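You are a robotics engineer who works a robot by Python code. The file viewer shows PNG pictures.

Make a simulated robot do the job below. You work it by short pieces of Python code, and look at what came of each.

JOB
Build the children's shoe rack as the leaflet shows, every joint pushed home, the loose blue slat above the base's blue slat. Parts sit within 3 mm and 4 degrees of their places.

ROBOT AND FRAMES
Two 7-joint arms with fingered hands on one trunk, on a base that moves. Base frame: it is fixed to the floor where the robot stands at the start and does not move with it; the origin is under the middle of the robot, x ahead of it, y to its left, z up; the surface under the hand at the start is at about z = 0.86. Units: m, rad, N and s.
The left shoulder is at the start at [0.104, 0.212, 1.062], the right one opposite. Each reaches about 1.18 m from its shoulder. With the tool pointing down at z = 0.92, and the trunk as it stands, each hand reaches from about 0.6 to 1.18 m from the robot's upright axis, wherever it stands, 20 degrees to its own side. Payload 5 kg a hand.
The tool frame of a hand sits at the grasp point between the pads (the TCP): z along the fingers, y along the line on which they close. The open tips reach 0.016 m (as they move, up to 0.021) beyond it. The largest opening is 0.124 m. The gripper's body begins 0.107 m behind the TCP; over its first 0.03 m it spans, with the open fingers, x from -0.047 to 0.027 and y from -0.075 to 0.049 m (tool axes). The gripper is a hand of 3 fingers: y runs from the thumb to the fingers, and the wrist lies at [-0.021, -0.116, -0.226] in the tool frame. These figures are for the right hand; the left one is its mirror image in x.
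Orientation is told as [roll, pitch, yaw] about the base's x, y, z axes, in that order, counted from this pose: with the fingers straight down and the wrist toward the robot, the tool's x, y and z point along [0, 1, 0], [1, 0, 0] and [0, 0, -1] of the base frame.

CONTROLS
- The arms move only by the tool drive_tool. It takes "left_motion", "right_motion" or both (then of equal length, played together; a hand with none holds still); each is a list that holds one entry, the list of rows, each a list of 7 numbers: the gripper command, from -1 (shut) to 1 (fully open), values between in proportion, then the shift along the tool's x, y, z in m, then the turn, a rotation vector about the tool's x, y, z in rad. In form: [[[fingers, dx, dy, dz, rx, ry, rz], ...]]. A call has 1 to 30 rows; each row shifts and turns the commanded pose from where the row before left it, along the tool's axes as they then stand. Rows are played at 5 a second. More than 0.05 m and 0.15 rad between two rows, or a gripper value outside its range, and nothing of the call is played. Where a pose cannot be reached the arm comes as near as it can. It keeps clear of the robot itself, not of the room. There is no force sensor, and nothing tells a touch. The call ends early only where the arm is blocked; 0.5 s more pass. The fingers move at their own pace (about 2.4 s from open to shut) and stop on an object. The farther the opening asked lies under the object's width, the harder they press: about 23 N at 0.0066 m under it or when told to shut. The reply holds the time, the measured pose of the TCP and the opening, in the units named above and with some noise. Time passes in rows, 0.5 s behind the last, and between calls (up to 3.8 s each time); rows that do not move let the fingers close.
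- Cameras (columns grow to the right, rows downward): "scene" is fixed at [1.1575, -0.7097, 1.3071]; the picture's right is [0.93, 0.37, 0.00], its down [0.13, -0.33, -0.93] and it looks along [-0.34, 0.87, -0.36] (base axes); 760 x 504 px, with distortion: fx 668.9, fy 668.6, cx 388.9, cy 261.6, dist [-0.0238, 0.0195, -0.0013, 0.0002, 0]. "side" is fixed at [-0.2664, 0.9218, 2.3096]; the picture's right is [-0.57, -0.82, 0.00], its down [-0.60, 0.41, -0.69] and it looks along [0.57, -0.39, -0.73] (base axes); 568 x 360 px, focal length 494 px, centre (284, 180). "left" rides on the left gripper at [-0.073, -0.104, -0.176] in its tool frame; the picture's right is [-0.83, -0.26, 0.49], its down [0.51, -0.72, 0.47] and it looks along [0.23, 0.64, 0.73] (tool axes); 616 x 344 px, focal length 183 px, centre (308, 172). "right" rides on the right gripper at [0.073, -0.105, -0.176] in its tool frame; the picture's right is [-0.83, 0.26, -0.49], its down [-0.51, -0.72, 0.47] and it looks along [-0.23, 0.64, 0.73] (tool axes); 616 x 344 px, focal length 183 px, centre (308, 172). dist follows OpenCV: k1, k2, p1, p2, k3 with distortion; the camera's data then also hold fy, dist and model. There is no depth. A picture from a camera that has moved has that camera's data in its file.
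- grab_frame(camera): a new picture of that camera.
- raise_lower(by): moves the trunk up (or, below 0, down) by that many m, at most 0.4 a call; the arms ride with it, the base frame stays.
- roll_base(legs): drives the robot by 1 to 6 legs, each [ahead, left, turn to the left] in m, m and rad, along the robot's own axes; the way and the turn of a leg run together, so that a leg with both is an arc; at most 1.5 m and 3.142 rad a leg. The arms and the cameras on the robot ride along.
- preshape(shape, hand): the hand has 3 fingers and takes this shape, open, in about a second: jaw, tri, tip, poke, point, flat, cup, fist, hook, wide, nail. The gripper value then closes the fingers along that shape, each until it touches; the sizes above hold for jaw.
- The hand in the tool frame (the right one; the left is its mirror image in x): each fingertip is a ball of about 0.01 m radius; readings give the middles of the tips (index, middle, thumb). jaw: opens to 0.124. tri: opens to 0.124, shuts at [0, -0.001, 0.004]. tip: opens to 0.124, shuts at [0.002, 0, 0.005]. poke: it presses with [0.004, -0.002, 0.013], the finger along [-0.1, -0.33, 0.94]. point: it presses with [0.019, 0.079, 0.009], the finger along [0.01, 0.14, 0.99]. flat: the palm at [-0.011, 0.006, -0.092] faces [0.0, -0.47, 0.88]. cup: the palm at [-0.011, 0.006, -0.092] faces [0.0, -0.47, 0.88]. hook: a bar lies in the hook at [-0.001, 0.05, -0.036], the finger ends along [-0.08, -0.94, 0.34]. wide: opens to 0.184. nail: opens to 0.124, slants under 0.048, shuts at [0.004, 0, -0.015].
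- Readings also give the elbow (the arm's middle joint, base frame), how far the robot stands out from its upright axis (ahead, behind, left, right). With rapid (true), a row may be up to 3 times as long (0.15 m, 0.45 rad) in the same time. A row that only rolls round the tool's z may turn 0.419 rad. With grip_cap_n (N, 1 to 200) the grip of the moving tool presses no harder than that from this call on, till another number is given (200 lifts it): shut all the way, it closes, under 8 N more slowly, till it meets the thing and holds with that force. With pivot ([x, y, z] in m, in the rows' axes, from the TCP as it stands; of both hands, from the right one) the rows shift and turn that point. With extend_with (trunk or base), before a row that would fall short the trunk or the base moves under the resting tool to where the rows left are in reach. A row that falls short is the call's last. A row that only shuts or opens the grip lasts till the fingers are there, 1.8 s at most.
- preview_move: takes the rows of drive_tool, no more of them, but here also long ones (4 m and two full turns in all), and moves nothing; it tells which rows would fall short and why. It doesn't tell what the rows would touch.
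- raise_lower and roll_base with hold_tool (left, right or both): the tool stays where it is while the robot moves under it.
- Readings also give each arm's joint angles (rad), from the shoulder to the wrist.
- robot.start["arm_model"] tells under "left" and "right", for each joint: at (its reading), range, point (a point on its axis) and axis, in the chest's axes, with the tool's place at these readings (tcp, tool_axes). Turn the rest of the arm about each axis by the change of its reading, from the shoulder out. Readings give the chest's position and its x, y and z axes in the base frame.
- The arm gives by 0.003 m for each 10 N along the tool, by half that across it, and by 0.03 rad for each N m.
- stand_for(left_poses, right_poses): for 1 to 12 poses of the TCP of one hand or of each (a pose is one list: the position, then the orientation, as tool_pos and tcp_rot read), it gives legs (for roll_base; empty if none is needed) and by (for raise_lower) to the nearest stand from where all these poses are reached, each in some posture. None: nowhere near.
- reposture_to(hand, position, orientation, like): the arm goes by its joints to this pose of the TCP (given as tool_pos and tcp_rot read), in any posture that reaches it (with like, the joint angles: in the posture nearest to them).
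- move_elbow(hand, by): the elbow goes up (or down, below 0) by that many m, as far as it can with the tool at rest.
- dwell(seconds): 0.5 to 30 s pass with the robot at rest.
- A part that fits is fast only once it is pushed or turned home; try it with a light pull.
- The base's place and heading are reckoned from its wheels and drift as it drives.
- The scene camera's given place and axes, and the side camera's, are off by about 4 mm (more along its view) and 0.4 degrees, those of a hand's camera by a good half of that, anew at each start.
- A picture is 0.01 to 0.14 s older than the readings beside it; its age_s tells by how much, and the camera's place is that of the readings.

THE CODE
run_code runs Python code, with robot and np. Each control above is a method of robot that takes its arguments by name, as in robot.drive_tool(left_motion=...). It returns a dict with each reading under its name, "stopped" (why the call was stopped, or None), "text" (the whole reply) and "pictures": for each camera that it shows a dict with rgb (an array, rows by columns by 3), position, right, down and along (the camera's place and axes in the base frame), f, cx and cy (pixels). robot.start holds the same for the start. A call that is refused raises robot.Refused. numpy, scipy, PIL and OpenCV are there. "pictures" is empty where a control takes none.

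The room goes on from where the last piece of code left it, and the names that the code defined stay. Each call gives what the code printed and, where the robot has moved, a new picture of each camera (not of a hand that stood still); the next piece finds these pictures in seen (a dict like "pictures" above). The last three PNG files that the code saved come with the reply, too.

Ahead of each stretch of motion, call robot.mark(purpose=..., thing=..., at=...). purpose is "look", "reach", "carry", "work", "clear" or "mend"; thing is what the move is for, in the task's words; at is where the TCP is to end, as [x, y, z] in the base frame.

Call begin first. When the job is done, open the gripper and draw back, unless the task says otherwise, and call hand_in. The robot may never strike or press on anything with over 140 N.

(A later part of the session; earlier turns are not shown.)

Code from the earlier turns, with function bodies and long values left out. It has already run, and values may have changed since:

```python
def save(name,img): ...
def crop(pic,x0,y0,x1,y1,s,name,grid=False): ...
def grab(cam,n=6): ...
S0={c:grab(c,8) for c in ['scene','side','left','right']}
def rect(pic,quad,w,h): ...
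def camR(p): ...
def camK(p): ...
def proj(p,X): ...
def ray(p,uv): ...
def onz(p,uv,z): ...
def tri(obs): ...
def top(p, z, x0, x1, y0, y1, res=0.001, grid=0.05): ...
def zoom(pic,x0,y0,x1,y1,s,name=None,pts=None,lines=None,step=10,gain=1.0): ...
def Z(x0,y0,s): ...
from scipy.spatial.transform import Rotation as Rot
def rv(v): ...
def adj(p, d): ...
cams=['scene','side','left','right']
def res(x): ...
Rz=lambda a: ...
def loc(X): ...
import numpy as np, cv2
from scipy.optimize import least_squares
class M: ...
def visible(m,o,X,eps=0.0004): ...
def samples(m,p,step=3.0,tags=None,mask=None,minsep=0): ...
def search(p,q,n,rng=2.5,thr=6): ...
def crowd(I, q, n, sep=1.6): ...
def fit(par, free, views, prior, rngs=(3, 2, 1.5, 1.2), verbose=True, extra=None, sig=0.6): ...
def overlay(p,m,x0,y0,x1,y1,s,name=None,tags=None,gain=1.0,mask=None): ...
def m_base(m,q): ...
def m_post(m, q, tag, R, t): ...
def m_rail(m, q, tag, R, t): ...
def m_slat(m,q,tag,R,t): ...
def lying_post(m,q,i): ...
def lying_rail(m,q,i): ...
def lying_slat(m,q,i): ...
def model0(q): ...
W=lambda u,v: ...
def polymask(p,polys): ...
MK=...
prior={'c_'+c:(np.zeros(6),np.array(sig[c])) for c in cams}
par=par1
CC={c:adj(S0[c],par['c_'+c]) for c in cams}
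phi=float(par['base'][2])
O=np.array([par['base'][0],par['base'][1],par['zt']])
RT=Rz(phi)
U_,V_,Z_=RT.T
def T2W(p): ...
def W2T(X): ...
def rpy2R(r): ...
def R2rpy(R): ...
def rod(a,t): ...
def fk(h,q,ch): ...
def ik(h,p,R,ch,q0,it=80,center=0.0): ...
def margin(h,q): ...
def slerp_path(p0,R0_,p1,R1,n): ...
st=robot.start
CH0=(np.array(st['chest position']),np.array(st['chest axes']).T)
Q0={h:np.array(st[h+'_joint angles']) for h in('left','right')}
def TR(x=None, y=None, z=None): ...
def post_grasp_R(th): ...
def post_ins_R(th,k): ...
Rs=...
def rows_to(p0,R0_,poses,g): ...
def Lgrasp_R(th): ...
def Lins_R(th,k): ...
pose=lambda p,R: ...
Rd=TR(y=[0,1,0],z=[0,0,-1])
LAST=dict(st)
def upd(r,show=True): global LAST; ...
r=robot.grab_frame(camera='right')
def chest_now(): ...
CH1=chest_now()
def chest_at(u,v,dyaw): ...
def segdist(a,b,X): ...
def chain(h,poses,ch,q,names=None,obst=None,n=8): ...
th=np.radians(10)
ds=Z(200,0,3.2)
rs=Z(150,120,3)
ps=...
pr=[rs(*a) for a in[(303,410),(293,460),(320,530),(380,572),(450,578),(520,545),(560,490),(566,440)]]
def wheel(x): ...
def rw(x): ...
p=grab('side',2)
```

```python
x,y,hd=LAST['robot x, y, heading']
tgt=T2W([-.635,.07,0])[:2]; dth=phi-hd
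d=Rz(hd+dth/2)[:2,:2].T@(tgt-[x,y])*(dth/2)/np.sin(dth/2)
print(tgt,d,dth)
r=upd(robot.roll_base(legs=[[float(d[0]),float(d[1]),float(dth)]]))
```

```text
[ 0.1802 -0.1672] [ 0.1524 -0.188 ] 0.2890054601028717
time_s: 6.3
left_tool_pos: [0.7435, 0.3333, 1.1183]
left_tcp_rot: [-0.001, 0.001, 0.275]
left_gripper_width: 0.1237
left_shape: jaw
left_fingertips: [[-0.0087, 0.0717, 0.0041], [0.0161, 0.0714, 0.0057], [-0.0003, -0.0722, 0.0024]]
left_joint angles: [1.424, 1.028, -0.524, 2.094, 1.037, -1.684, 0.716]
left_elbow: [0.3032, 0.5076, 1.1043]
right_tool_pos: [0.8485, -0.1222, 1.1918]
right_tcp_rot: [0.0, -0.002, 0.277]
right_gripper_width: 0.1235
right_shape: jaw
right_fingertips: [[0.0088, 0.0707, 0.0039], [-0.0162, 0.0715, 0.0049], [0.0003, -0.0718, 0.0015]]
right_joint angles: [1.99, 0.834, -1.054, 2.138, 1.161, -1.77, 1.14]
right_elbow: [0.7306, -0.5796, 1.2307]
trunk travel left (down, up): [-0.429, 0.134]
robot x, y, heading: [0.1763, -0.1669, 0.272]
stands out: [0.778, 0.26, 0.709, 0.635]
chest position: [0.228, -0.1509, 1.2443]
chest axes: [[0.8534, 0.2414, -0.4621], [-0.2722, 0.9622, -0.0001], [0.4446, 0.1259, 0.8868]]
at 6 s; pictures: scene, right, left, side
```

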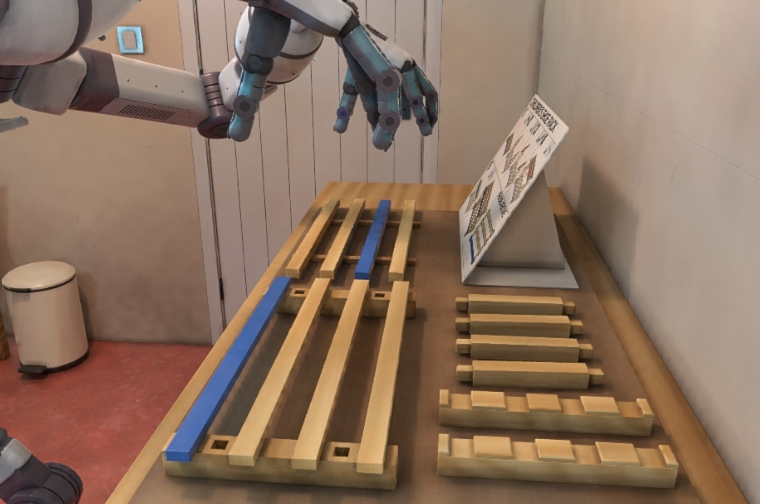

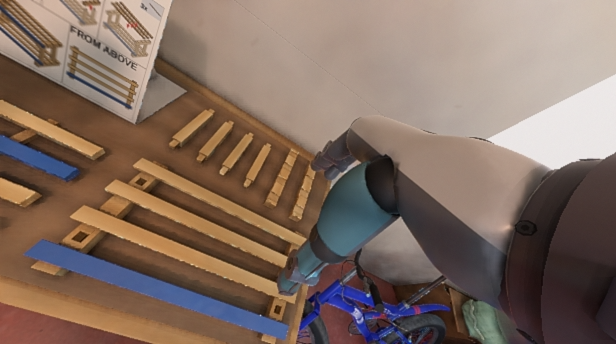

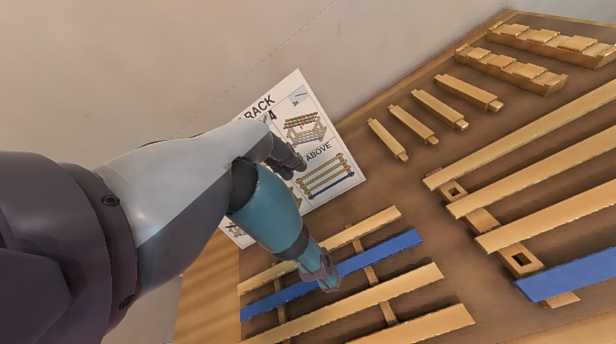

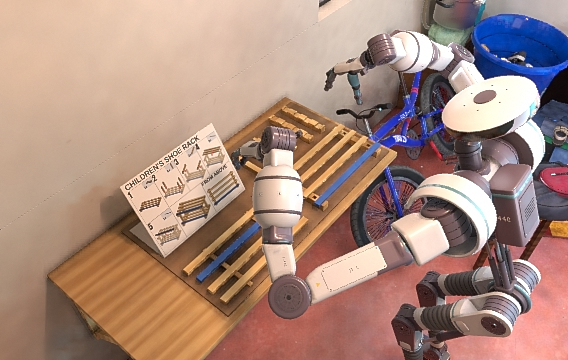

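```python
S1={c:grab(c,4) for c in ['left','right']}
PC=np.array([0.8,0,0])
def odo(p,o):
    q=dict(p); R=Rz(o[2]); q['position']=R@(np.array(p['position'])-PC)+PC+[o[0],o[1],0]
    for k in('right','down','along'): q[k]=R@np.array(p[k])
    return q
NV=[0]
def mkview(pic,cam,model,mask=None,old=False,w=None,tags=None,noise=None):
    v=dict(pic=pic,name=cam,model=model,mask=mask,tags=tags,w=w or (1.0 if cam=='scene' else 0.7),free=[])
    if cam in('scene','side'):
        v['cam']=lambda q:odo(adj(pic,q['c_'+cam]),q['odo'])
    else:
        NV[0]+=1; nk='n%d'%NV[0]; par[nk]=np.zeros(6); prior[nk]=(np.zeros(6),np.array(noise or [.0004]*3+[.001]*3)); v['free']=[nk]; v['nk']=nk
        if old: v['cam']=lambda q:odo(adj(adj(pic,q[nk]),q['c_'+cam]),q['odo'])
        else: v['cam']=lambda q:adj(adj(pic,q[nk]),q['c_'+cam])
    return v
par['odo']=np.zeros(3); prior['odo']=(np.zeros(3),np.array([.01,.01,.015]))
VA=[mkview(S0[c],c,model0,MK[c],old=True) for c in cams]
VB=[mkview(S1[c],c,model0,MK[c]) for c in('left','right')]
m=model0(par)
overlay(VB[0]['cam'](par),m,230,10,616,344,3.6,'b.png')
overlay(VB[1]['cam'](par),m,0,90,330,344,4.2,'c.png',gain=1.2);
```

```text
at 6 s; pictures: b.png, c.png
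```

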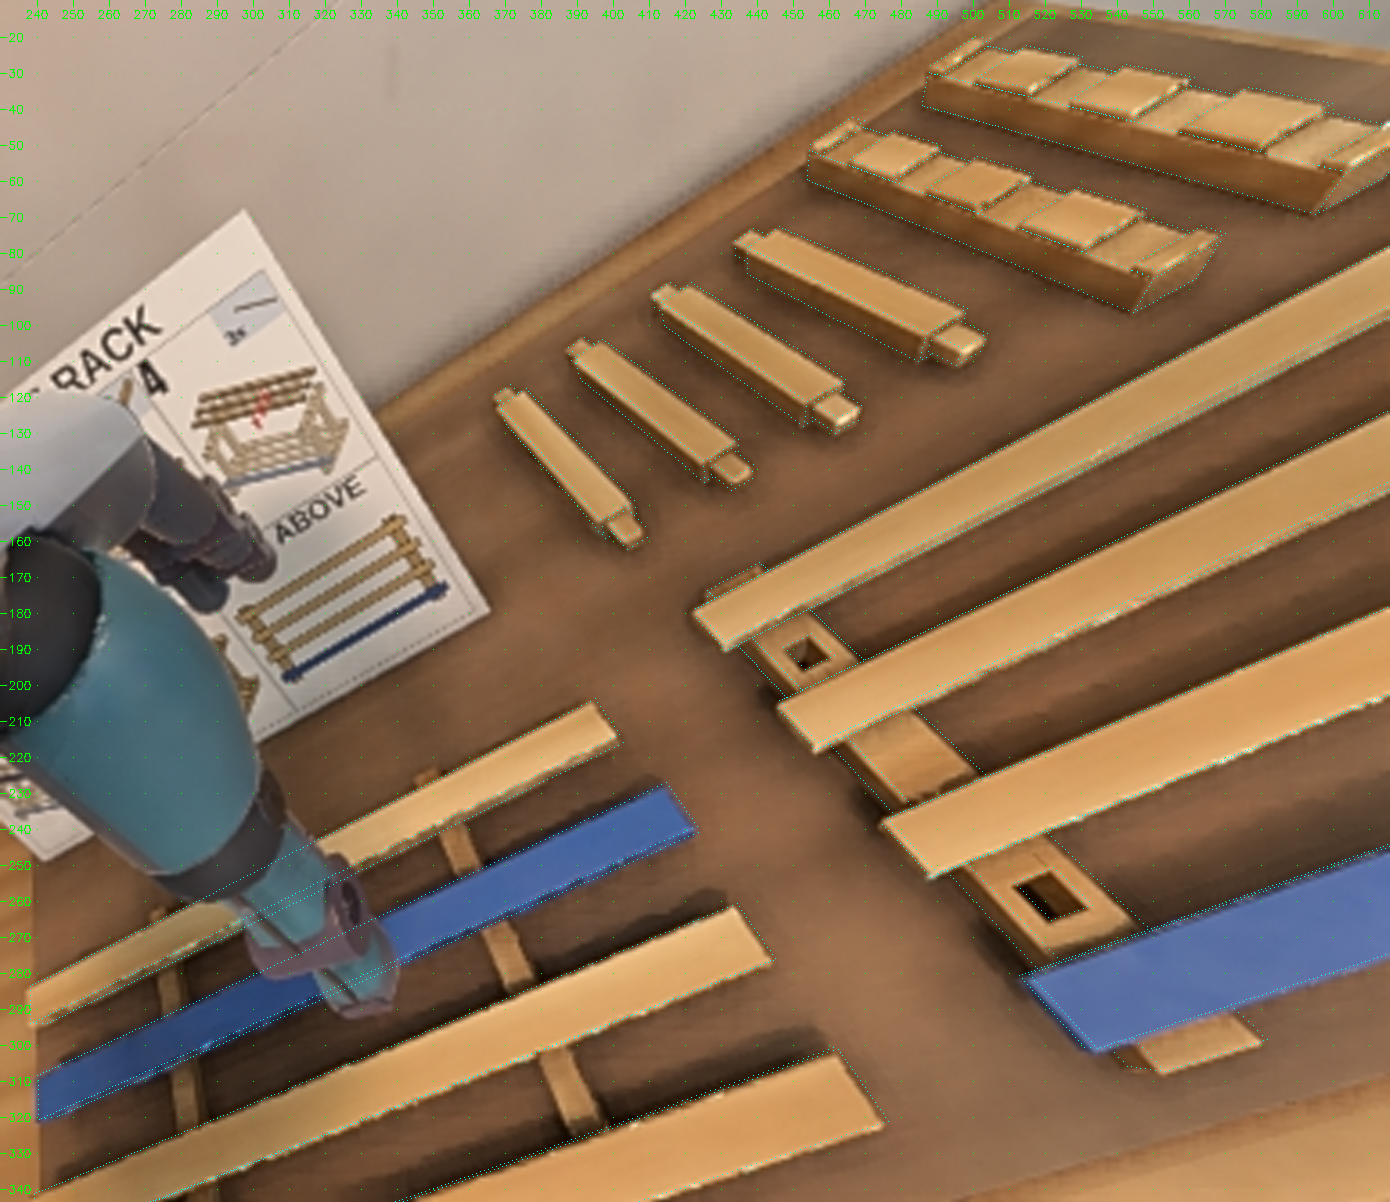

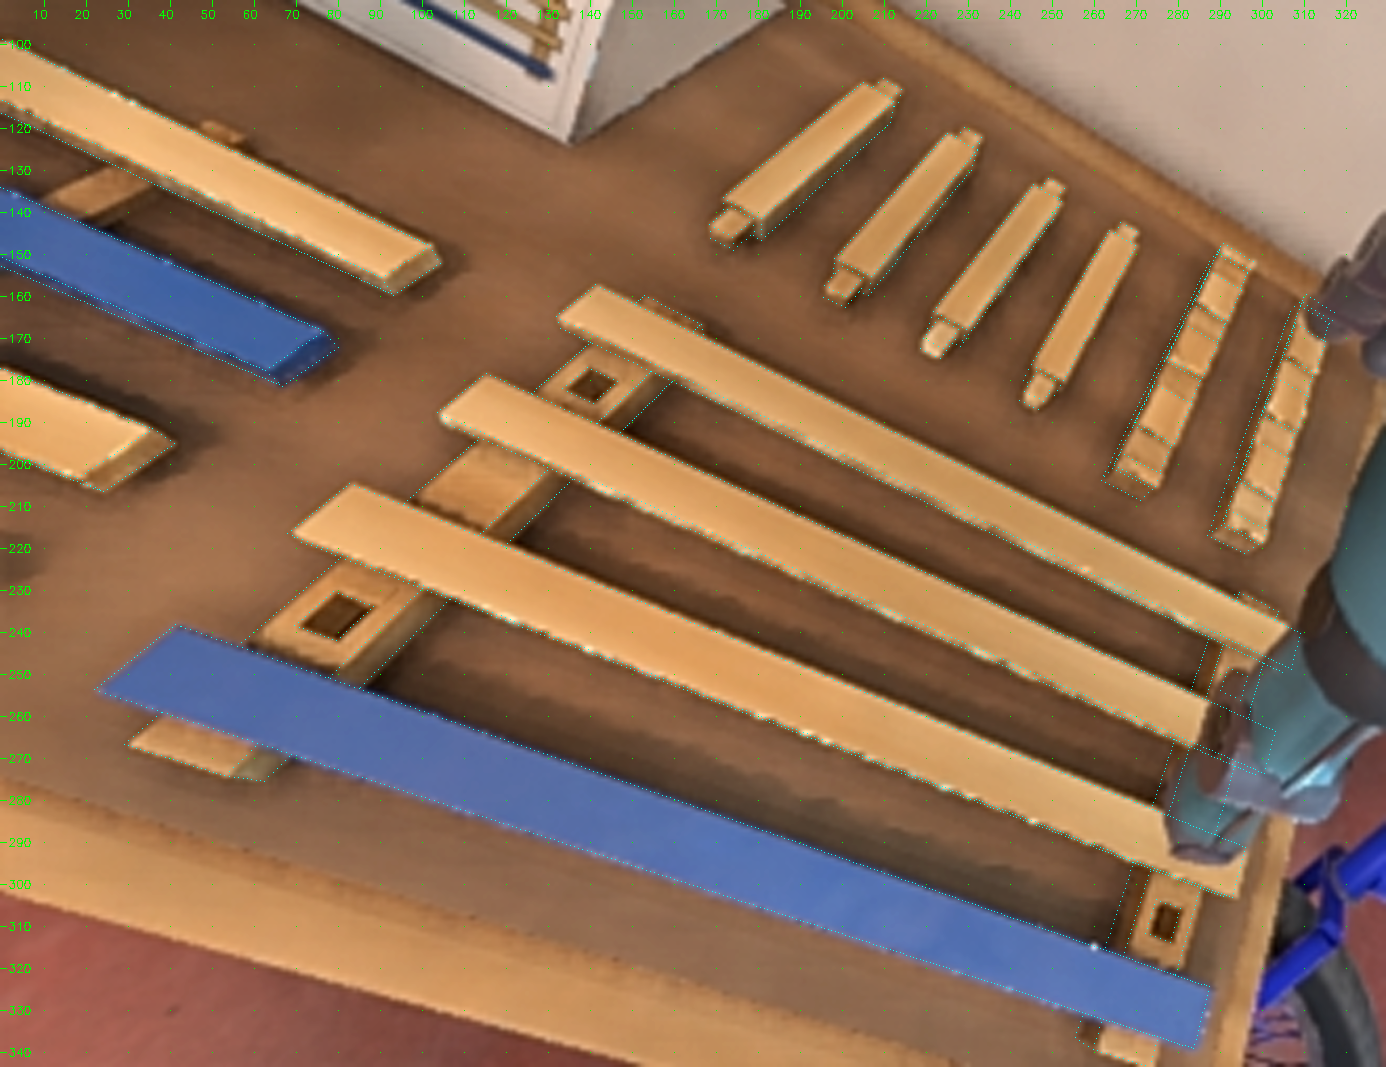

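```python
def automask(p,dil=5):
    hsv=cv2.cvtColor(cv2.GaussianBlur(p['rgb'],(3,3),0),cv2.COLOR_RGB2HSV).astype(float); H=hsv[...,0]*2; S=hsv[...,1]/255
    wood=(H>12)&(H<55)&(S>0.27); blue=(H>208)&(H<240)&(S>0.42)
    bad=(~(wood|blue)).astype(np.uint8)
    bad=cv2.morphologyEx(bad,cv2.MORPH_OPEN,np.ones((4,4),np.uint8))
    bad=cv2.morphologyEx(bad,cv2.MORPH_CLOSE,np.ones((5,5),np.uint8))
    return cv2.dilate(bad,np.ones((dil,dil),np.uint8))
def show(par,sd,keys):
    for k in keys: print(k,par[k],'+-',sd.get(k))
GL=['base','zt','bdim','bslat','pdim','rdim','sdim','zs','odo']+['c_'+c for c in cams]+['post%d'%i for i in range(1,5)]+['rail1','rail2']+['slat%d'%i for i in range(1,5)]
def gfit(views,keys,**kw):
    global par
    free=list(keys)+[k for v in views for k in v['free']]
    par,sd=fit(par,free,views,prior,**kw); return sd
sd=gfit(VA+VB,GL,rngs=(2.5,1.5,1.2,1.2)); show(par,sd,GL)
def setframe():
    global phi,O,RT,U_,V_
    phi=float(par['base'][2]); O=np.array([par['base'][0],par['base'][1],float(par['zt'])]); RT=Rz(phi); U_,V_,_=RT.T
setframe()
ims=[]
for p in(S1['left'],S1['right']):
    im=p['rgb'].copy(); im[automask(p)>0]//=3; ims.append(im)
save('a.png',np.vstack(ims))
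```

```text
views [(1870, 0.21), (392, 0.12), (1140, 0.18), (812, 0.14), (1102, 0.17), (709, 0.18)]
base [ 0.809  -0.0545  0.2868] +- [0.0016 0.0017 0.0025]
zt 0.8705044489377306 +- [0.0019]
bdim [0.2302 0.0303 0.0299 0.3796 0.0611 0.0144] +- [0.0006 0.0003 0.0002 0.001  0.0002 0.0002]
bslat [0.4389 0.0237 0.0116 0.0613] +- [0.0011 0.0002 0.0002 0.0002]
pdim [0.1392 0.0237 0.0184 0.0139] +- [0.0006 0.0002 0.0004 0.0002]
rdim [0.2299 0.0305 0.024  0.0048 0.0256 0.0612] +- [0.0006 0.0002 0.0002 0.0001 0.0002 0.0002]
sdim [0.4387 0.0238 0.0157] +- [0.0013 0.0002 0.0004]
zs 0.01130553744523599 +- [0.0005]
odo [-0.0008  0.0009  0.0008] +- [0.0008 0.0008 0.0012]
c_scene [ 0.0023 -0.001  -0.001  -0.0022  0.0061 -0.0027] +- [0.0025 0.0018 0.0029 0.0007 0.0021 0.0011]
c_side [ 0.0008 -0.0006 -0.001   0.0023  0.0035 -0.0016] +- [0.0035 0.0033 0.0044 0.0017 0.0019 0.0025]
c_left [-0.0007 -0.0001 -0.0018  0.0066  0.0017 -0.0014] +- [0.0016 0.0016 0.0015 0.0017 0.0017 0.0019]
c_right [-0.0009  0.001   0.0019  0.0045  0.0012  0.002 ] +- [0.0016 0.0016 0.0015 0.002  0.0023 0.0021]
post1 [1.0044 0.2216 0.286 ] +- [0.0019 0.0018 0.0047]
post2 [1.0236 0.1567 0.3217] +- [0.0018 0.0017 0.0047]
post3 [1.0427 0.0915 0.2875] +- [0.0018 0.0018 0.0043]
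post4 [1.0619 0.0264 0.3209] +- [0.0018 0.0018 0.0041]
rail1 [ 1.0908 -0.0545  0.2866] +- [0.0019 0.0019 0.0033]
rail2 [ 1.1147 -0.1362  0.2857] +- [0.0019 0.0019 0.0031]
slat1 [0.5743 0.4072 0.2861] +- [0.0018 0.0019 0.0028]
slat2 [0.6299 0.4234 0.2864] +- [0.0018 0.0019 0.0027]
slat3 [0.6882 0.4348 0.2861] +- [0.0019 0.0019 0.0028]
slat4 [0.7403 0.456  0.286 ] +- [0.0019 0.0019 0.0029]
at 6 s; pictures: a.png
```

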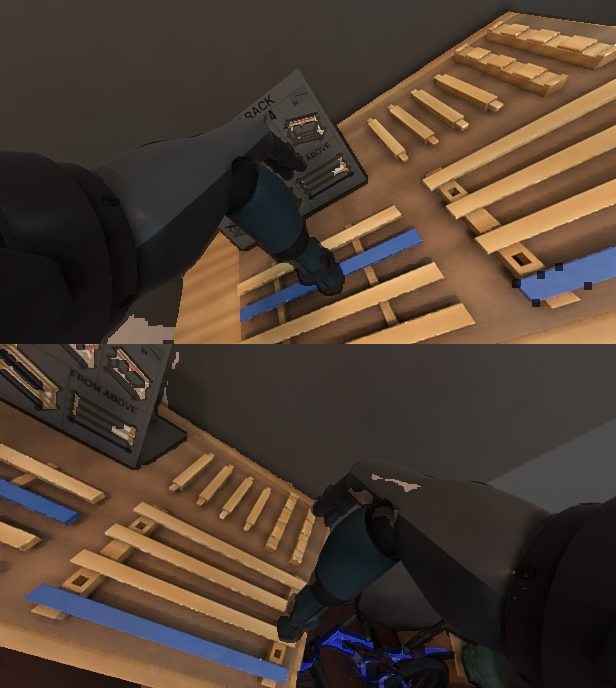

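```python
lib3=r'''
from scipy.interpolate import PchipInterpolator
from scipy.spatial.transform import RotationSpline
def meas(h): return np.array(LAST[h+'_tool_pos']),rpy2R(LAST[h+'_tcp_rot'])
def gw(w): return float(np.clip(2*w/0.124-1,-1,1))
def plan(start,wps,vmax=0.04,wmax=0.13,n=None,ease=True):
    P=np.array([start[0]]+[w[0] for w in wps]); Rs_=[start[1]]+[w[1] for w in wps]
    c=[max(np.linalg.norm(P[i+1]-P[i])/vmax,Rot.from_matrix(Rs_[i].T@Rs_[i+1]).magnitude()/wmax,1e-3) for i in range(len(P)-1)]
    s=np.r_[0,np.cumsum(c)]; Pt=(P-O)@RT
    fp=PchipInterpolator(s,Pt)
    Rm=Rs_[0]@rv(Rot.from_matrix(Rs_[0].T@Rs_[-1]).as_rotvec()/2)
    fr=PchipInterpolator(s,np.array([Rot.from_matrix(Rm.T@R).as_rotvec() for R in Rs_]))
    ss=np.linspace(0,s[-1],400); pp=fp(ss); rr=Rot.from_rotvec(fr(ss))
    cc=np.r_[0,np.cumsum(np.maximum(np.maximum(np.linalg.norm(np.diff(pp,axis=0),axis=1)/vmax,(rr[:-1].inv()*rr[1:]).magnitude()/wmax),1e-9))]
    ez=ease and cc[-1]>2
    N=n or int(np.ceil(cc[-1]+(1.6 if ez else 0)-1e-6)); N=max(N,1)
    w=np.ones(N)
    if ez and N>=4: w[[0,-1]]=0.4; w[[1,-2]]=0.8
    t=np.cumsum(w)/w.sum()*cc[-1]; si=np.interp(t,cc,ss)
    return [(O+RT@fp(x),Rm@rv(fr(x))) for x in si]
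def sim(h,poses,every=3,q=None):
    q=np.array(LAST[h+'_joint angles']) if q is None else q; ch=chest_now(); out=[]
    tops=np.array([T2W([a,b,.188]) for a,b in[(-.061,-.19),(.061,-.19),(-.061,.19),(.061,.19)]])
    for i,(p,R) in enumerate(poses):
        q0=q; q,e,P=ik(h,p,R,ch,q)
        if every and (i%every==every-1 or i==len(poses)-1):
            print(i,'tcp',W2T(p).round(3),'e%.3f'%e,'q',q.round(2),'m%.2f'%margin(h,q).min(),'dq%.2f'%np.abs(q-q0).max(),'elb',W2T(P[3]).round(2),'wr',W2T(P[5]).round(2),'d',segdist(P[3],P[5],tops).round(2))
    return q
def report(h):
    p,R=meas(h); pc,Rc=CMD[h]
    print(h,'t',LAST['time_s'],'tcp(T)',(W2T(p)*1000).round(1),'meas-cmd mm',((p-pc)@RT*1000).round(1),'mrad',(Rot.from_matrix(R@Rc.T).as_rotvec()@RT*1000).round(1),'w',LAST[h+'_gripper_width'],'elb',W2T(LAST[h+'_elbow']).round(2),'q',np.round(LAST[h+'_joint angles'],2))
def go(paths,g,**kw):
    # paths: hand->poses ; g: hand->value or list
    N=max(len(v) for v in paths.values()); rows={}
    for h,ps in paths.items():
        ps=list(ps)+[ps[-1]]*(N-len(ps)); gi=g.get(h,GR[h]); gi=list(gi)+[gi[-1]]*(N-len(gi)) if np.ndim(gi) else [gi]*N
        rows[h]=(rows_to(*CMD[h],ps,gi),ps,gi)
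    for a in range(0,N,30):
        r=robot.drive_tool(**{h+'_motion':[v[0][a:a+30]] for h,v in rows.items()},**kw); upd(r,False)
        for h,v in rows.items(): CMD[h]=v[1][a:a+30][-1]; GR[h]=v[2][a:a+30][-1]
        extra=[l for l in r['text'].split('\n') if l.split(':')[0] not in st]
        if extra: print(extra)
        if r['stopped']: print('STOPPED',r['stopped']); break
    for h in rows: report(h)
    return r
def mark(purpose,thing,p): robot.mark(purpose=purpose,thing=thing,at=[float(a) for a in p])
UP=np.array([0,0,1.])
def post_grasp(h,i,zh,th=np.radians(10),off=0.04):
    x,y,a=par['post%d'%i]; A=np.array([np.cos(a),np.sin(a),0]); Y=np.cross(UP,A)*(1 if h=='right' else -1); Zt=A*np.sin(th)-UP*np.cos(th)
    return np.array([x,y,float(par['zt'])+zh])-A*off,np.array([np.cross(Y,Zt),Y,Zt]).T
'''
exec(lib3)
CMD={h:meas(h) for h in('left','right')}; GR={'left':1.0,'right':1.0}
pg,Rg=post_grasp('right',3,0.075)
ps=plan(CMD['right'],[(pg+UP*0.07-U_*0.02,Rg),(pg,Rg)])
ps=plan(CMD['right'],[(pg+UP*0.07-U_*0.02,Rg@rv([0,0,0.2])),(pg,Rg)])
sim('right',ps,2); print(len(ps))
print(robot.preview_move(right_motion=[rows_to(*CMD['right'],ps,gw(.046))])['text'])
```

```text
1 tcp [ 0.041 -0.051  0.319] e0.000 q [ 1.98  0.8  -1.07  2.09  1.14 -1.68  1.  ] m0.33 dq0.09 elb [-0.21 -0.46  0.36] wr [-0.08 -0.09  0.54] d [0.29 0.34 0.45 0.47]
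3 tcp [ 0.077 -0.013  0.306] e0.000 q [ 1.95  0.74 -1.08  2.    1.13 -1.52  0.76] m0.48 dq0.12 elb [-0.2  -0.44  0.34] wr [-0.04 -0.07  0.52] d [0.26 0.31 0.43 0.44]
5 tcp [0.111 0.021 0.281] e0.000 q [ 1.91  0.68 -1.1   1.9   1.16 -1.37  0.5 ] m0.61 dq0.14 elb [-0.18 -0.42  0.33] wr [ 0.   -0.06  0.5 ] d [0.23 0.27 0.4  0.4 ]
7 tcp [0.144 0.048 0.246] e0.000 q [ 1.87  0.63 -1.12  1.78  1.23 -1.25  0.19] m0.73 dq0.16 elb [-0.17 -0.4   0.31] wr [ 0.05 -0.05  0.46] d [0.2  0.23 0.38 0.36]
9 tcp [0.174 0.066 0.202] e0.000 q [ 1.83  0.57 -1.14  1.63  1.35 -1.17 -0.17] m0.84 dq0.18 elb [-0.16 -0.38  0.29] wr [ 0.1  -0.05  0.42] d [0.16 0.19 0.37 0.33]
11 tcp [0.202 0.074 0.151] e0.000 q [ 1.79  0.5  -1.15  1.46  1.5  -1.16 -0.56] m0.85 dq0.20 elb [-0.15 -0.35  0.27] wr [ 0.16 -0.04  0.37] d [0.13 0.14 0.37 0.31]
13 tcp [0.222 0.074 0.09 ] e0.000 q [ 1.75  0.44 -1.16  1.3   1.59 -1.19 -0.87] m0.82 dq0.13 elb [-0.14 -0.32  0.24] wr [ 0.2  -0.04  0.31] d [0.09 0.1  0.36 0.3 ]
14 tcp [0.225 0.074 0.075] e0.000 q [ 1.74  0.42 -1.16  1.26  1.6  -1.19 -0.93] m0.81 dq0.06 elb [-0.14 -0.31  0.24] wr [ 0.21 -0.04  0.3 ] d [0.08 0.09 0.36 0.3 ]
15
every row is in reach
right fingertips at the last pose, as now bent (base frame): [[0.976, 0.145, 0.94], [0.999, 0.153, 0.943], [1.024, 0.01, 0.943]]
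at 6 s; pictures: scene, side
```

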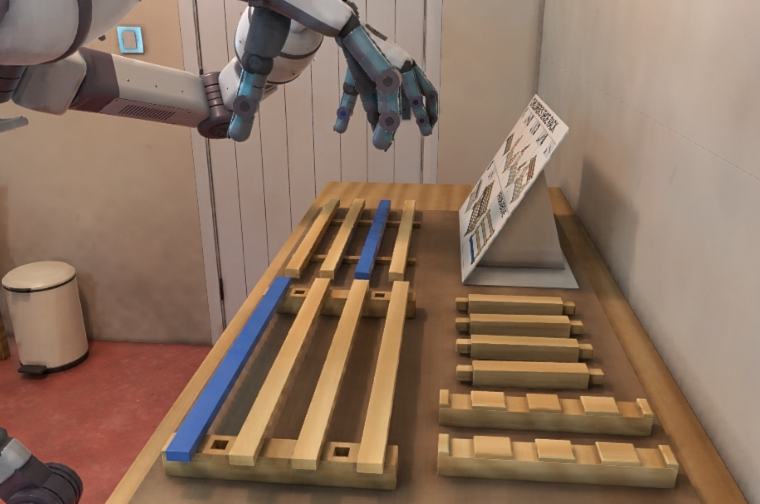

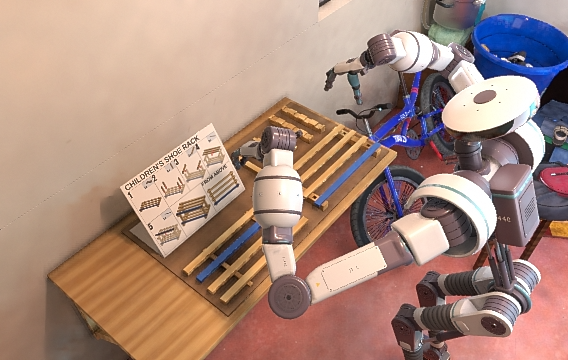

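```python
mark('reach','post',post_grasp('right',3,0.023)[0])
r=go({'right':ps},{'right':gw(.046)}); print(LAST['right_fingertips'],LAST['chest position'])
pR=grab('right',4); pS=grab('scene',4)
VB.append(mkview(pR,'right',model0,automask(pR)))
sd=gfit(VA+VB,GL,rngs=(2.5,1.5,1.2,1.2)); show(par,sd,['base','zt','odo','c_right','c_scene','post3',VB[-1]['nk']]); setframe()
overlay(VB[-1]['cam'](par),model0(par),100,60,480,344,3.6,'a.png');
```

```text
["right joints allow a turn about the tool's z of: [3.665, -2.094]"]
right t 9.9 tcp(T) [224.5  72.3  74.6] meas-cmd mm [-0.9 -1.5 -0.4] mrad [1.  0.5 0.7] w 0.0453 elb [-0.14 -0.31  0.24] q [ 1.73  0.42 -1.14  1.27  1.58 -1.21 -0.93]
[[0.0082, 0.0327, 0.0052], [-0.0146, 0.0328, 0.0054], [-0.0003, -0.0336, 0.0037]] [0.2292, -0.1504, 1.2427]
views [(1854, 0.22), (393, 0.12), (1140, 0.18), (813, 0.14), (1109, 0.16), (719, 0.19), (555, 0.2)]
base [ 0.8109 -0.0554  0.2865] +- [0.0006 0.0006 0.0024]
zt 0.8701669172311352 +- [0.0016]
odo [-0.0006  0.0013  0.0015] +- [0.0007 0.0007 0.0011]
c_right [0.0013 0.0021 0.0031 0.0065 0.0005 0.0052] +- [0.001  0.0009 0.0013 0.0017 0.0018 0.0018]
c_scene [ 0.0025 -0.0003 -0.0042 -0.0024  0.0072 -0.003 ] +- [0.0021 0.0015 0.0018 0.0006 0.0021 0.0011]
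post3 [1.0448 0.0907 0.2865] +- [0.0007 0.0008 0.0039]
n5 [ 0.0001 -0.0001 -0.      0.0002  0.      0.0016] +- [0.0004 0.0004 0.0004 0.0009 0.0009 0.0008]
at 10 s; pictures: scene, right, side, a.png
```

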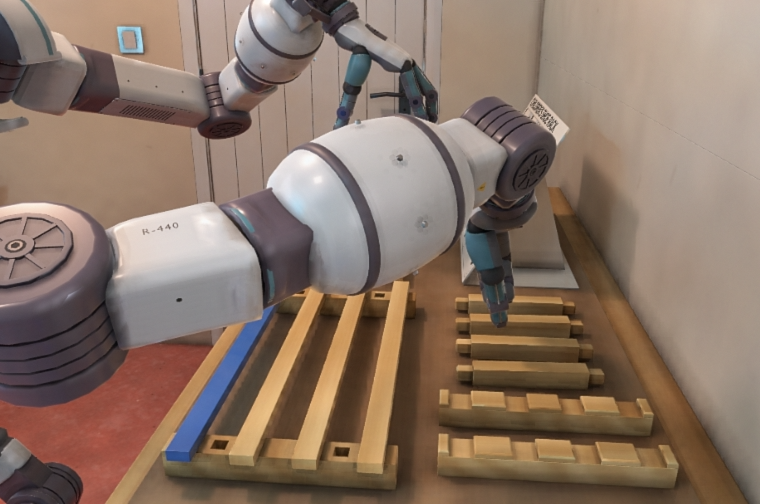

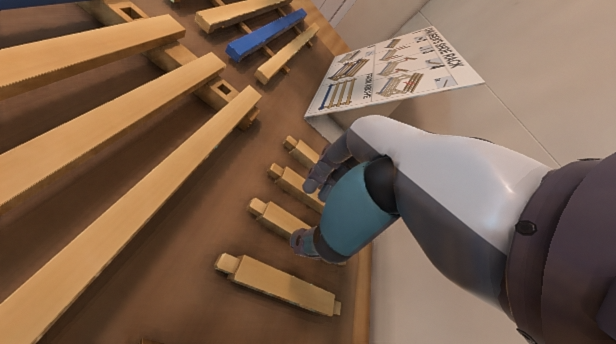

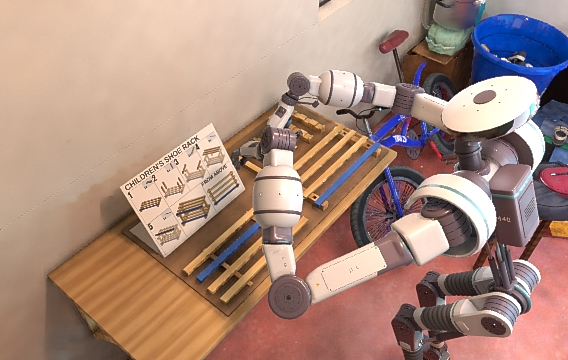

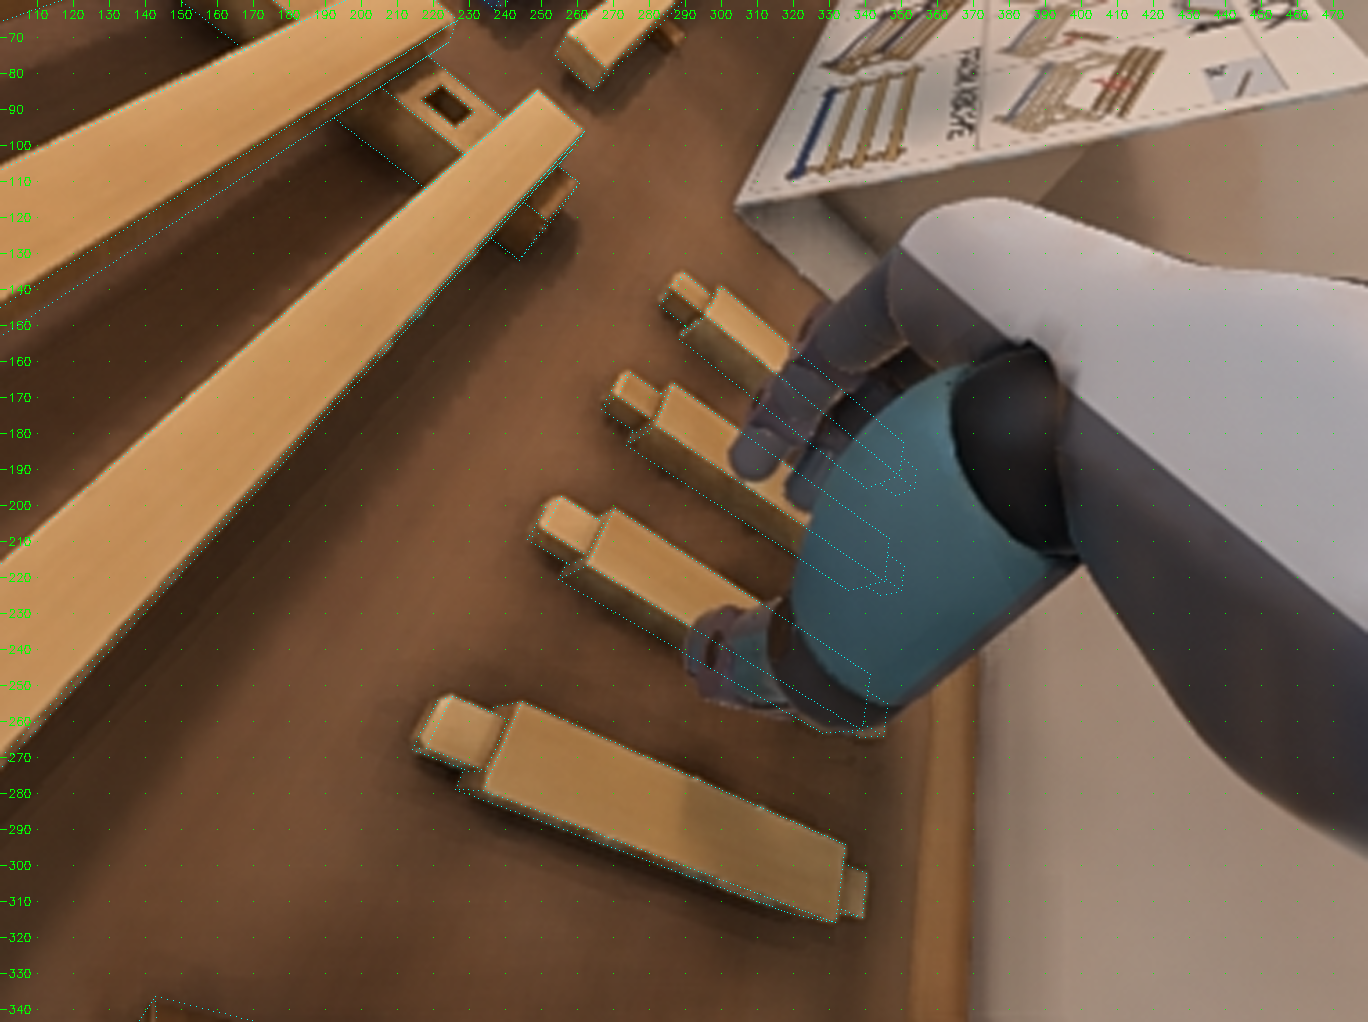

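```python
def tips(h):
    p,R=meas(h); return p+np.array(LAST[h+'_fingertips'])@R.T
def circles(cam,Xs,r=0.01):
    out=[]
    for X in Xs:
        d=X-np.array(cam['position']); d/=np.linalg.norm(d); a=np.cross(d,UP); a/=np.linalg.norm(a); b=np.cross(d,a); t=np.linspace(0,2*np.pi,30)[:,None]
        out.append(X+r*(a*np.cos(t)+b*np.sin(t)))
    return out
def scam(p): return odo(adj(p,par['c_scene']),par['odo'])
def hcam(p,h): return adj(p,par['c_'+h])
c=scam(pS); a=zoom(c,470,270,530,340,12,lines=circles(c,tips('right')),gain=1.4)
c=hcam(pR,'right'); b=zoom(c,280,170,350,240,12,lines=circles(c,tips('right')),gain=1.6)
save('a.png',np.hstack([a,b]))
```

```text
at 10 s; pictures: a.png
```

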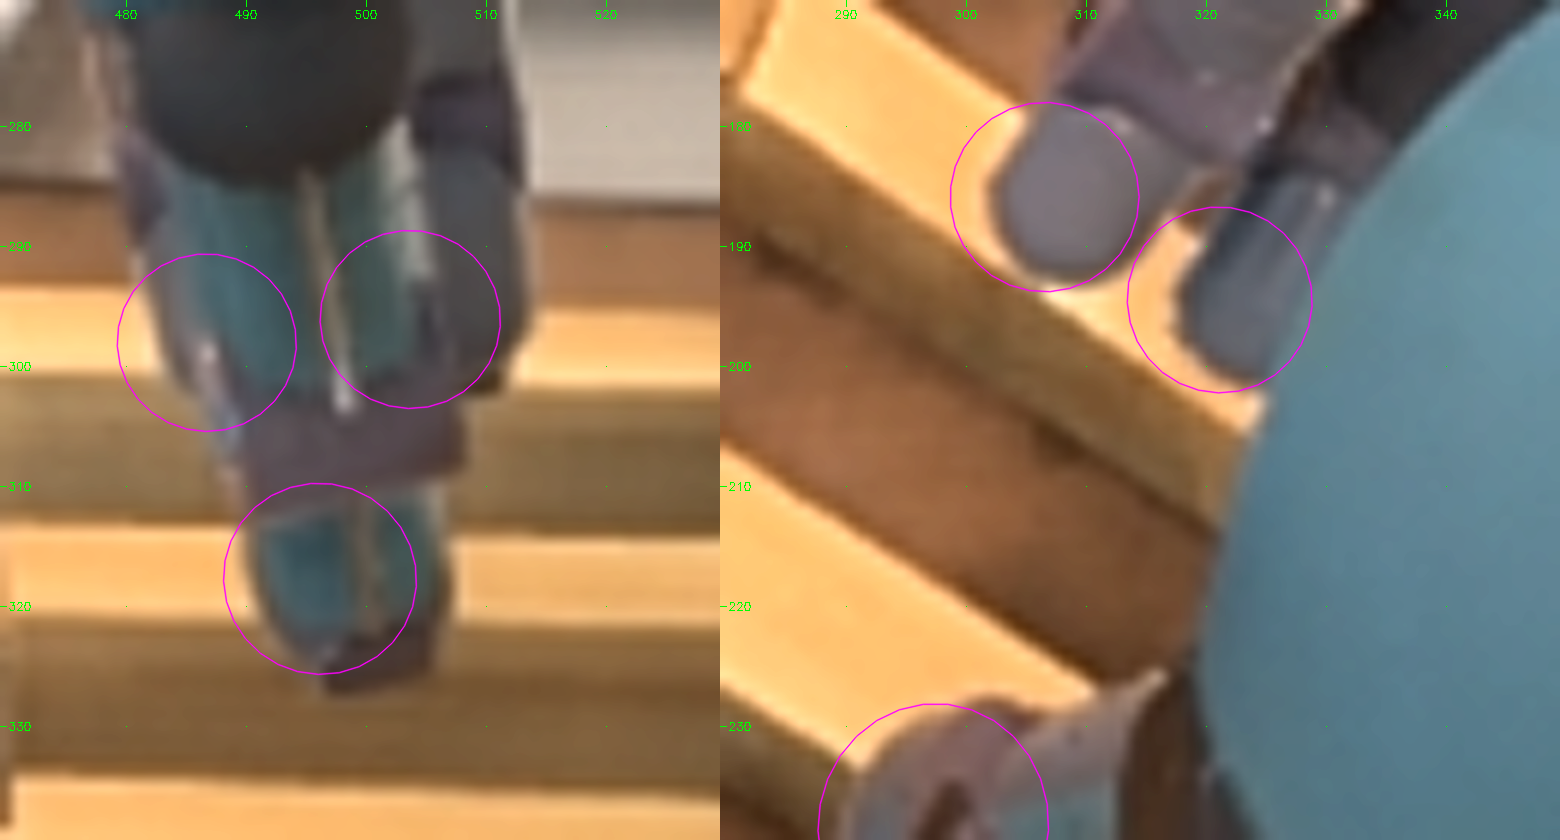

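```python
def sync(h,k=0.6):
    p,R=meas(h); pc,Rc=CMD[h]
    CMD[h]=(pc+k*(p-pc),Rc@rv(k*Rot.from_matrix(Rc.T@R).as_rotvec()))
sync('right',0.7)
pg,Rg=post_grasp('right',3,0.0195)
ps=plan(CMD['right'],[(pg,Rg)],vmax=0.02)
n=len(ps)
r=go({'right':ps+[ps[-1]]*2},{'right':[gw(.046)]*n+[-1,-1]}); print(LAST['right_fingertips'])
pR=grab('right',3); pS=grab('scene',3)
m=model0(par)
a=overlay(hcam(pR,'right'),m,230,140,400,300,5.5,gain=1.3); b=overlay(scam(pS),m,440,280,610,400,5.5)
save('a.png',a); save('b.png',b)
```

```text
["right joints allow a turn about the tool's z of: [3.665, -2.094]"]
right t 12.9 tcp(T) [225.2  72.8  18.8] meas-cmd mm [-0.5 -1.2 -0.7] mrad [-1.   0.5  0.7] w 0.0171 elb [-0.15 -0.31  0.21] q [ 1.67  0.41 -1.15  1.23  1.56 -1.15 -0.98]
[[0.0086, 0.0166, 0.005], [-0.0155, 0.0167, 0.0047], [0.0001, -0.0231, 0.0041]]
at 13 s; pictures: scene, right, side, a.png, b.png
```

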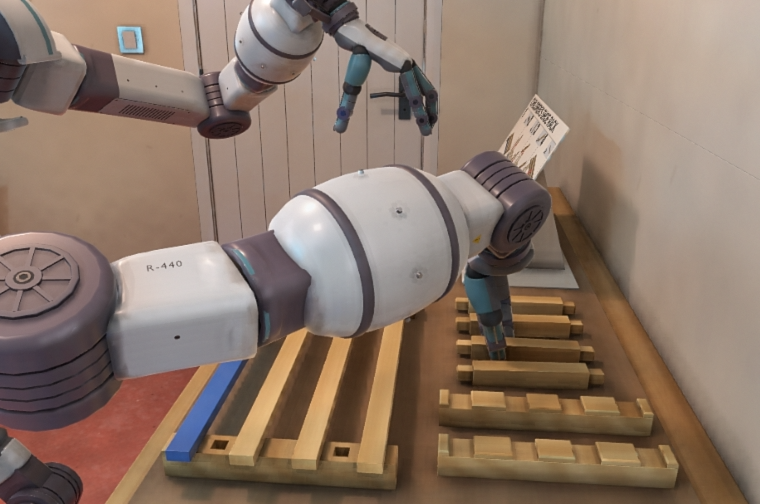

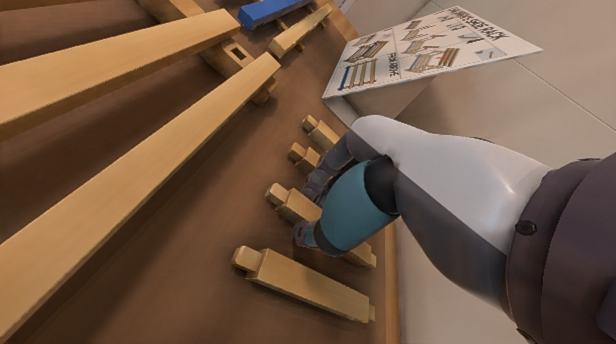

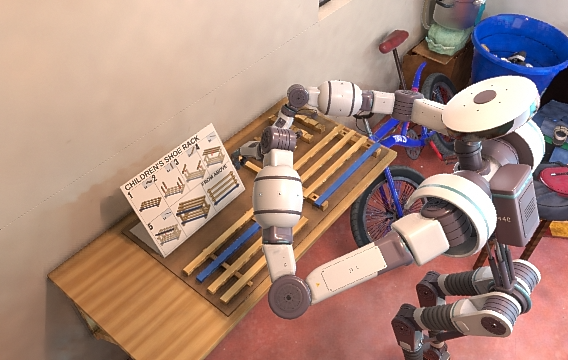

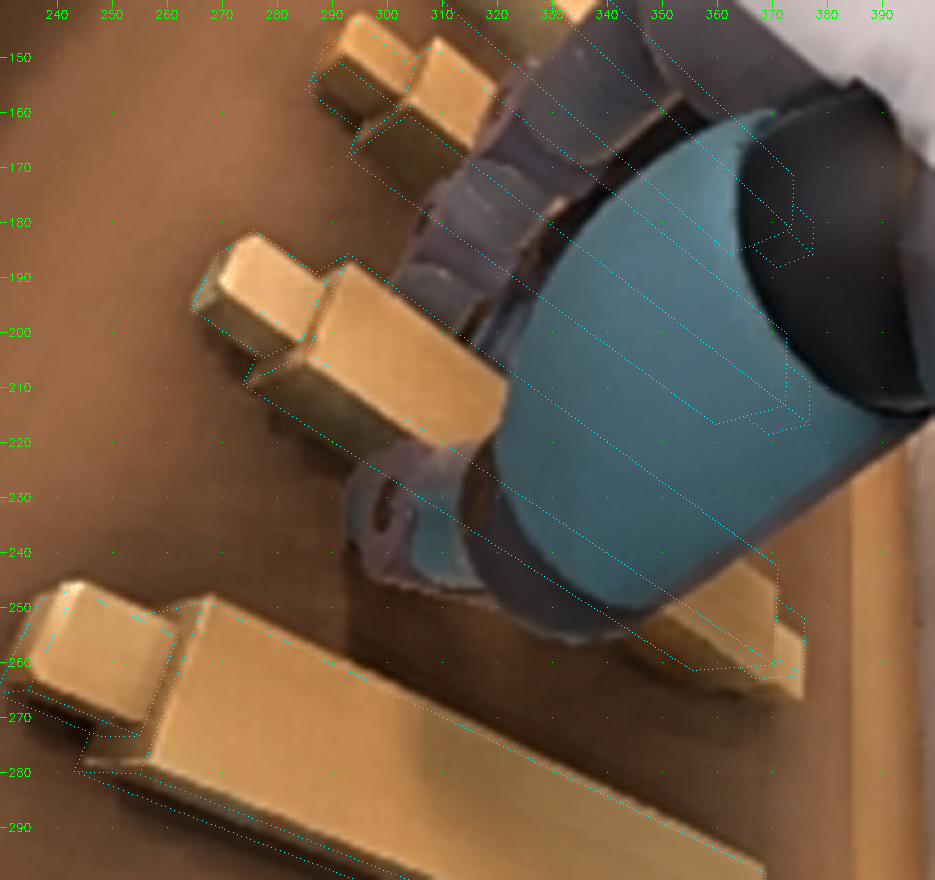

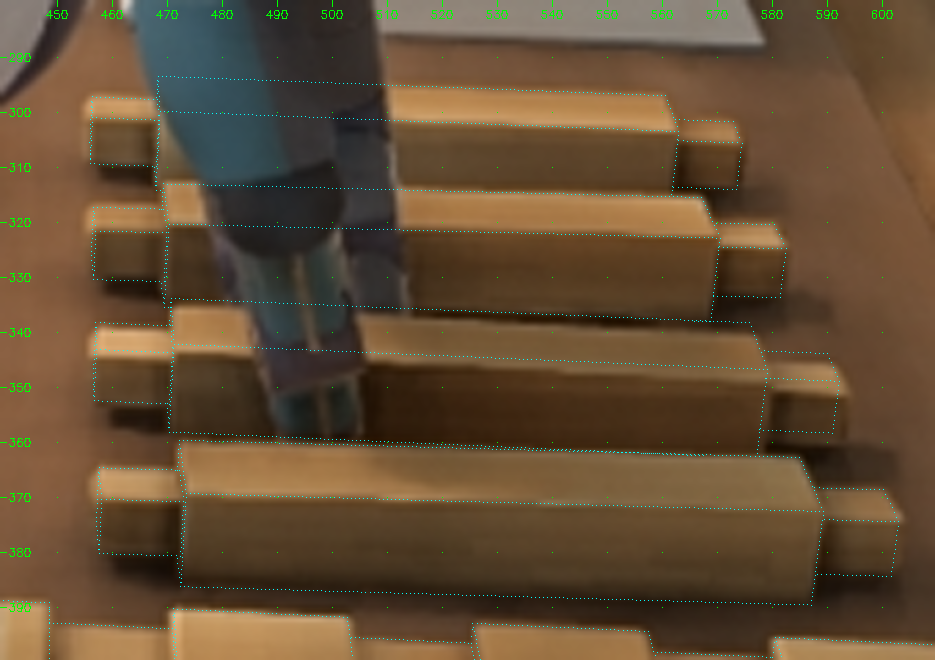

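```python
def m_post(m,q,tag,R,t):
    Lp,wp,lt,wt=q['pdim']; cl,cw=q['cham']
    m.box(tag,R,t,[-wp/2,-wp/2,-Lp/2],[wp/2,wp/2,Lp/2])
    sq=np.array([(-1,-1),(1,-1),(1,1),(-1,1)],float)
    for s_,nm in((1,'.ta'),(-1,'.tb')):
        z0,z1,z2=s_*Lp/2,s_*(Lp/2+lt-cl),s_*(Lp/2+lt)
        m.box(tag+nm,R,t,[-wt/2,-wt/2,min(z0,z1)],[wt/2,wt/2,max(z0,z1)])
        e=wt/2-cw; m.box(tag+nm,R,t,[-e,-e,min(z1,z2)],[e,e,max(z1,z2)],edges=False)
        m.poly(tag+nm,R,t,[[a*e,b*e,z2] for a,b in sq])
par['cham']=np.array([.002,.0015]); prior['cham']=(par['cham'].copy(),.001)
def pose6(nom,d): return nom[0]+RT0@d[:3], rv(RT0@d[3:])@nom[1]
RT0=RT.copy()
STATE={**{'post%d'%i:'lie' for i in range(1,5)},**{'slat%d'%i:'lie' for i in range(1,5)},'rail1':'lie','rail2':'lie'}
def freepart(name,nom,sig_=(.005,.05)):
    NV[0]+=1; k='f%d'%NV[0]; par[k]=np.zeros(6); prior[k]=(np.zeros(6),np.array([sig_[0]]*3+[sig_[1]]*3)); STATE[name]=(nom,k); return k
def partpose(name,q=None,S=None):
    q=q or par; s=(S or STATE)[name]
    if s=='lie':
        x,y,a=q[name]
        if name[0]=='p': return np.array([x,y,q['zt']+q['pdim'][1]/2]),Rz(a)@rv([0,-np.pi/2,0])
        if name[0]=='r': return np.array([x,y,q['zt']]),Rz(a)
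        return np.array([x,y,q['zt']+q['zs']+q['sdim'][2]/2]),Rz(a)
    return pose6(s[0],q[s[1]])
def mkmodel(basekey='base'):
    S=dict(STATE)
    def f(q):
        m=M(); m_base(m,{**q,'base':q[basekey]})
        for nme in S:
            t,R=partpose(nme,q,S); {'p':m_post,'r':m_rail,'s':m_slat}[nme[0]](m,q,nme,R,t)
        return m.done()
    return f
def toolpose(v,h):
    # measured tool pose with this view's fitted reading noise
    p,R=v['tool']; c=v['pic']; Rc=camR(c).T; d=par[v['nk']]; o=np.array(c['position'])
    Rn=Rc@rv(d[3:])@Rc.T
    return o+Rc@d[:3]+Rn@(p-o),Rn@R
def look(hs,n=3,basekey='base',scene=True):
    f=mkmodel(basekey); vs={}
    for h in hs:
        p=grab(h,n); vs[h]=mkview(p,h,f,automask(p)); vs[h]['tool']=meas(h)
    if scene: p=grab('scene',n); vs['scene']=mkview(p,'scene',f,automask(p))
    return vs
def rel(a,b): return a[1].T@(b[0]-a[0]),a[1].T@b[1]
def comp(a,b): return a[0]+a[1]@b[0],a[1]@b[1]
def inv(a): return -a[1].T@a[0],a[1].T
def ov(v,X,half,s,name=None,**kw):
    c=v['cam'](par); u,w=proj(c,X); H,W_=c['rgb'].shape[:2]; hx,hy=(half,half) if np.isscalar(half) else half
    u=int(np.clip(u,hx,W_-hx)); w=int(np.clip(w,hy,H-hy))
    return overlay(c,v['model'](par),u-hx,w-hy,u+hx,w+hy,s,name,**kw)
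p0,R0p=partpose('post3')
k=freepart('post3',(p0-V_*0.003,Rz(-0.035)@R0p))
vs=look(['right']); 
sd=gfit(list(vs.values()),[k],rngs=(3,2,1.5,1.2)); show(par,sd,[k,vs['right']['nk']])
HOLD={'right':rel(toolpose(vs['right'],'right'),partpose('post3'))}; print(HOLD['right'])
save('a.png',np.hstack([ov(vs['right'],partpose('post3')[0]-U_*.02,65,5.5,gain=1.3),ov(vs['scene'],partpose('post3')[0],(75,65),5.5)]))
VC=[vs['right']]
```

```text
views [(437, 0.24), (1176, 0.21)]
f6 [ 0.0001 -0.0021  0.0003  0.0131 -0.005   0.006 ] +- [0.0003 0.0004 0.0003 0.014  0.0036 0.0047]
n7 [-0.0007  0.0011 -0.0001 -0.0018 -0.0009 -0.0014] +- [0.0002 0.0002 0.0002 0.0007 0.0008 0.0007]
(array([-0.0388, -0.0026,  0.0126]), array([[-0.1689, -0.0322,  0.9851],
       [-0.0163,  0.9994,  0.0298],
       [-0.9855, -0.0111, -0.1693]]))
at 13 s; pictures: a.png
```

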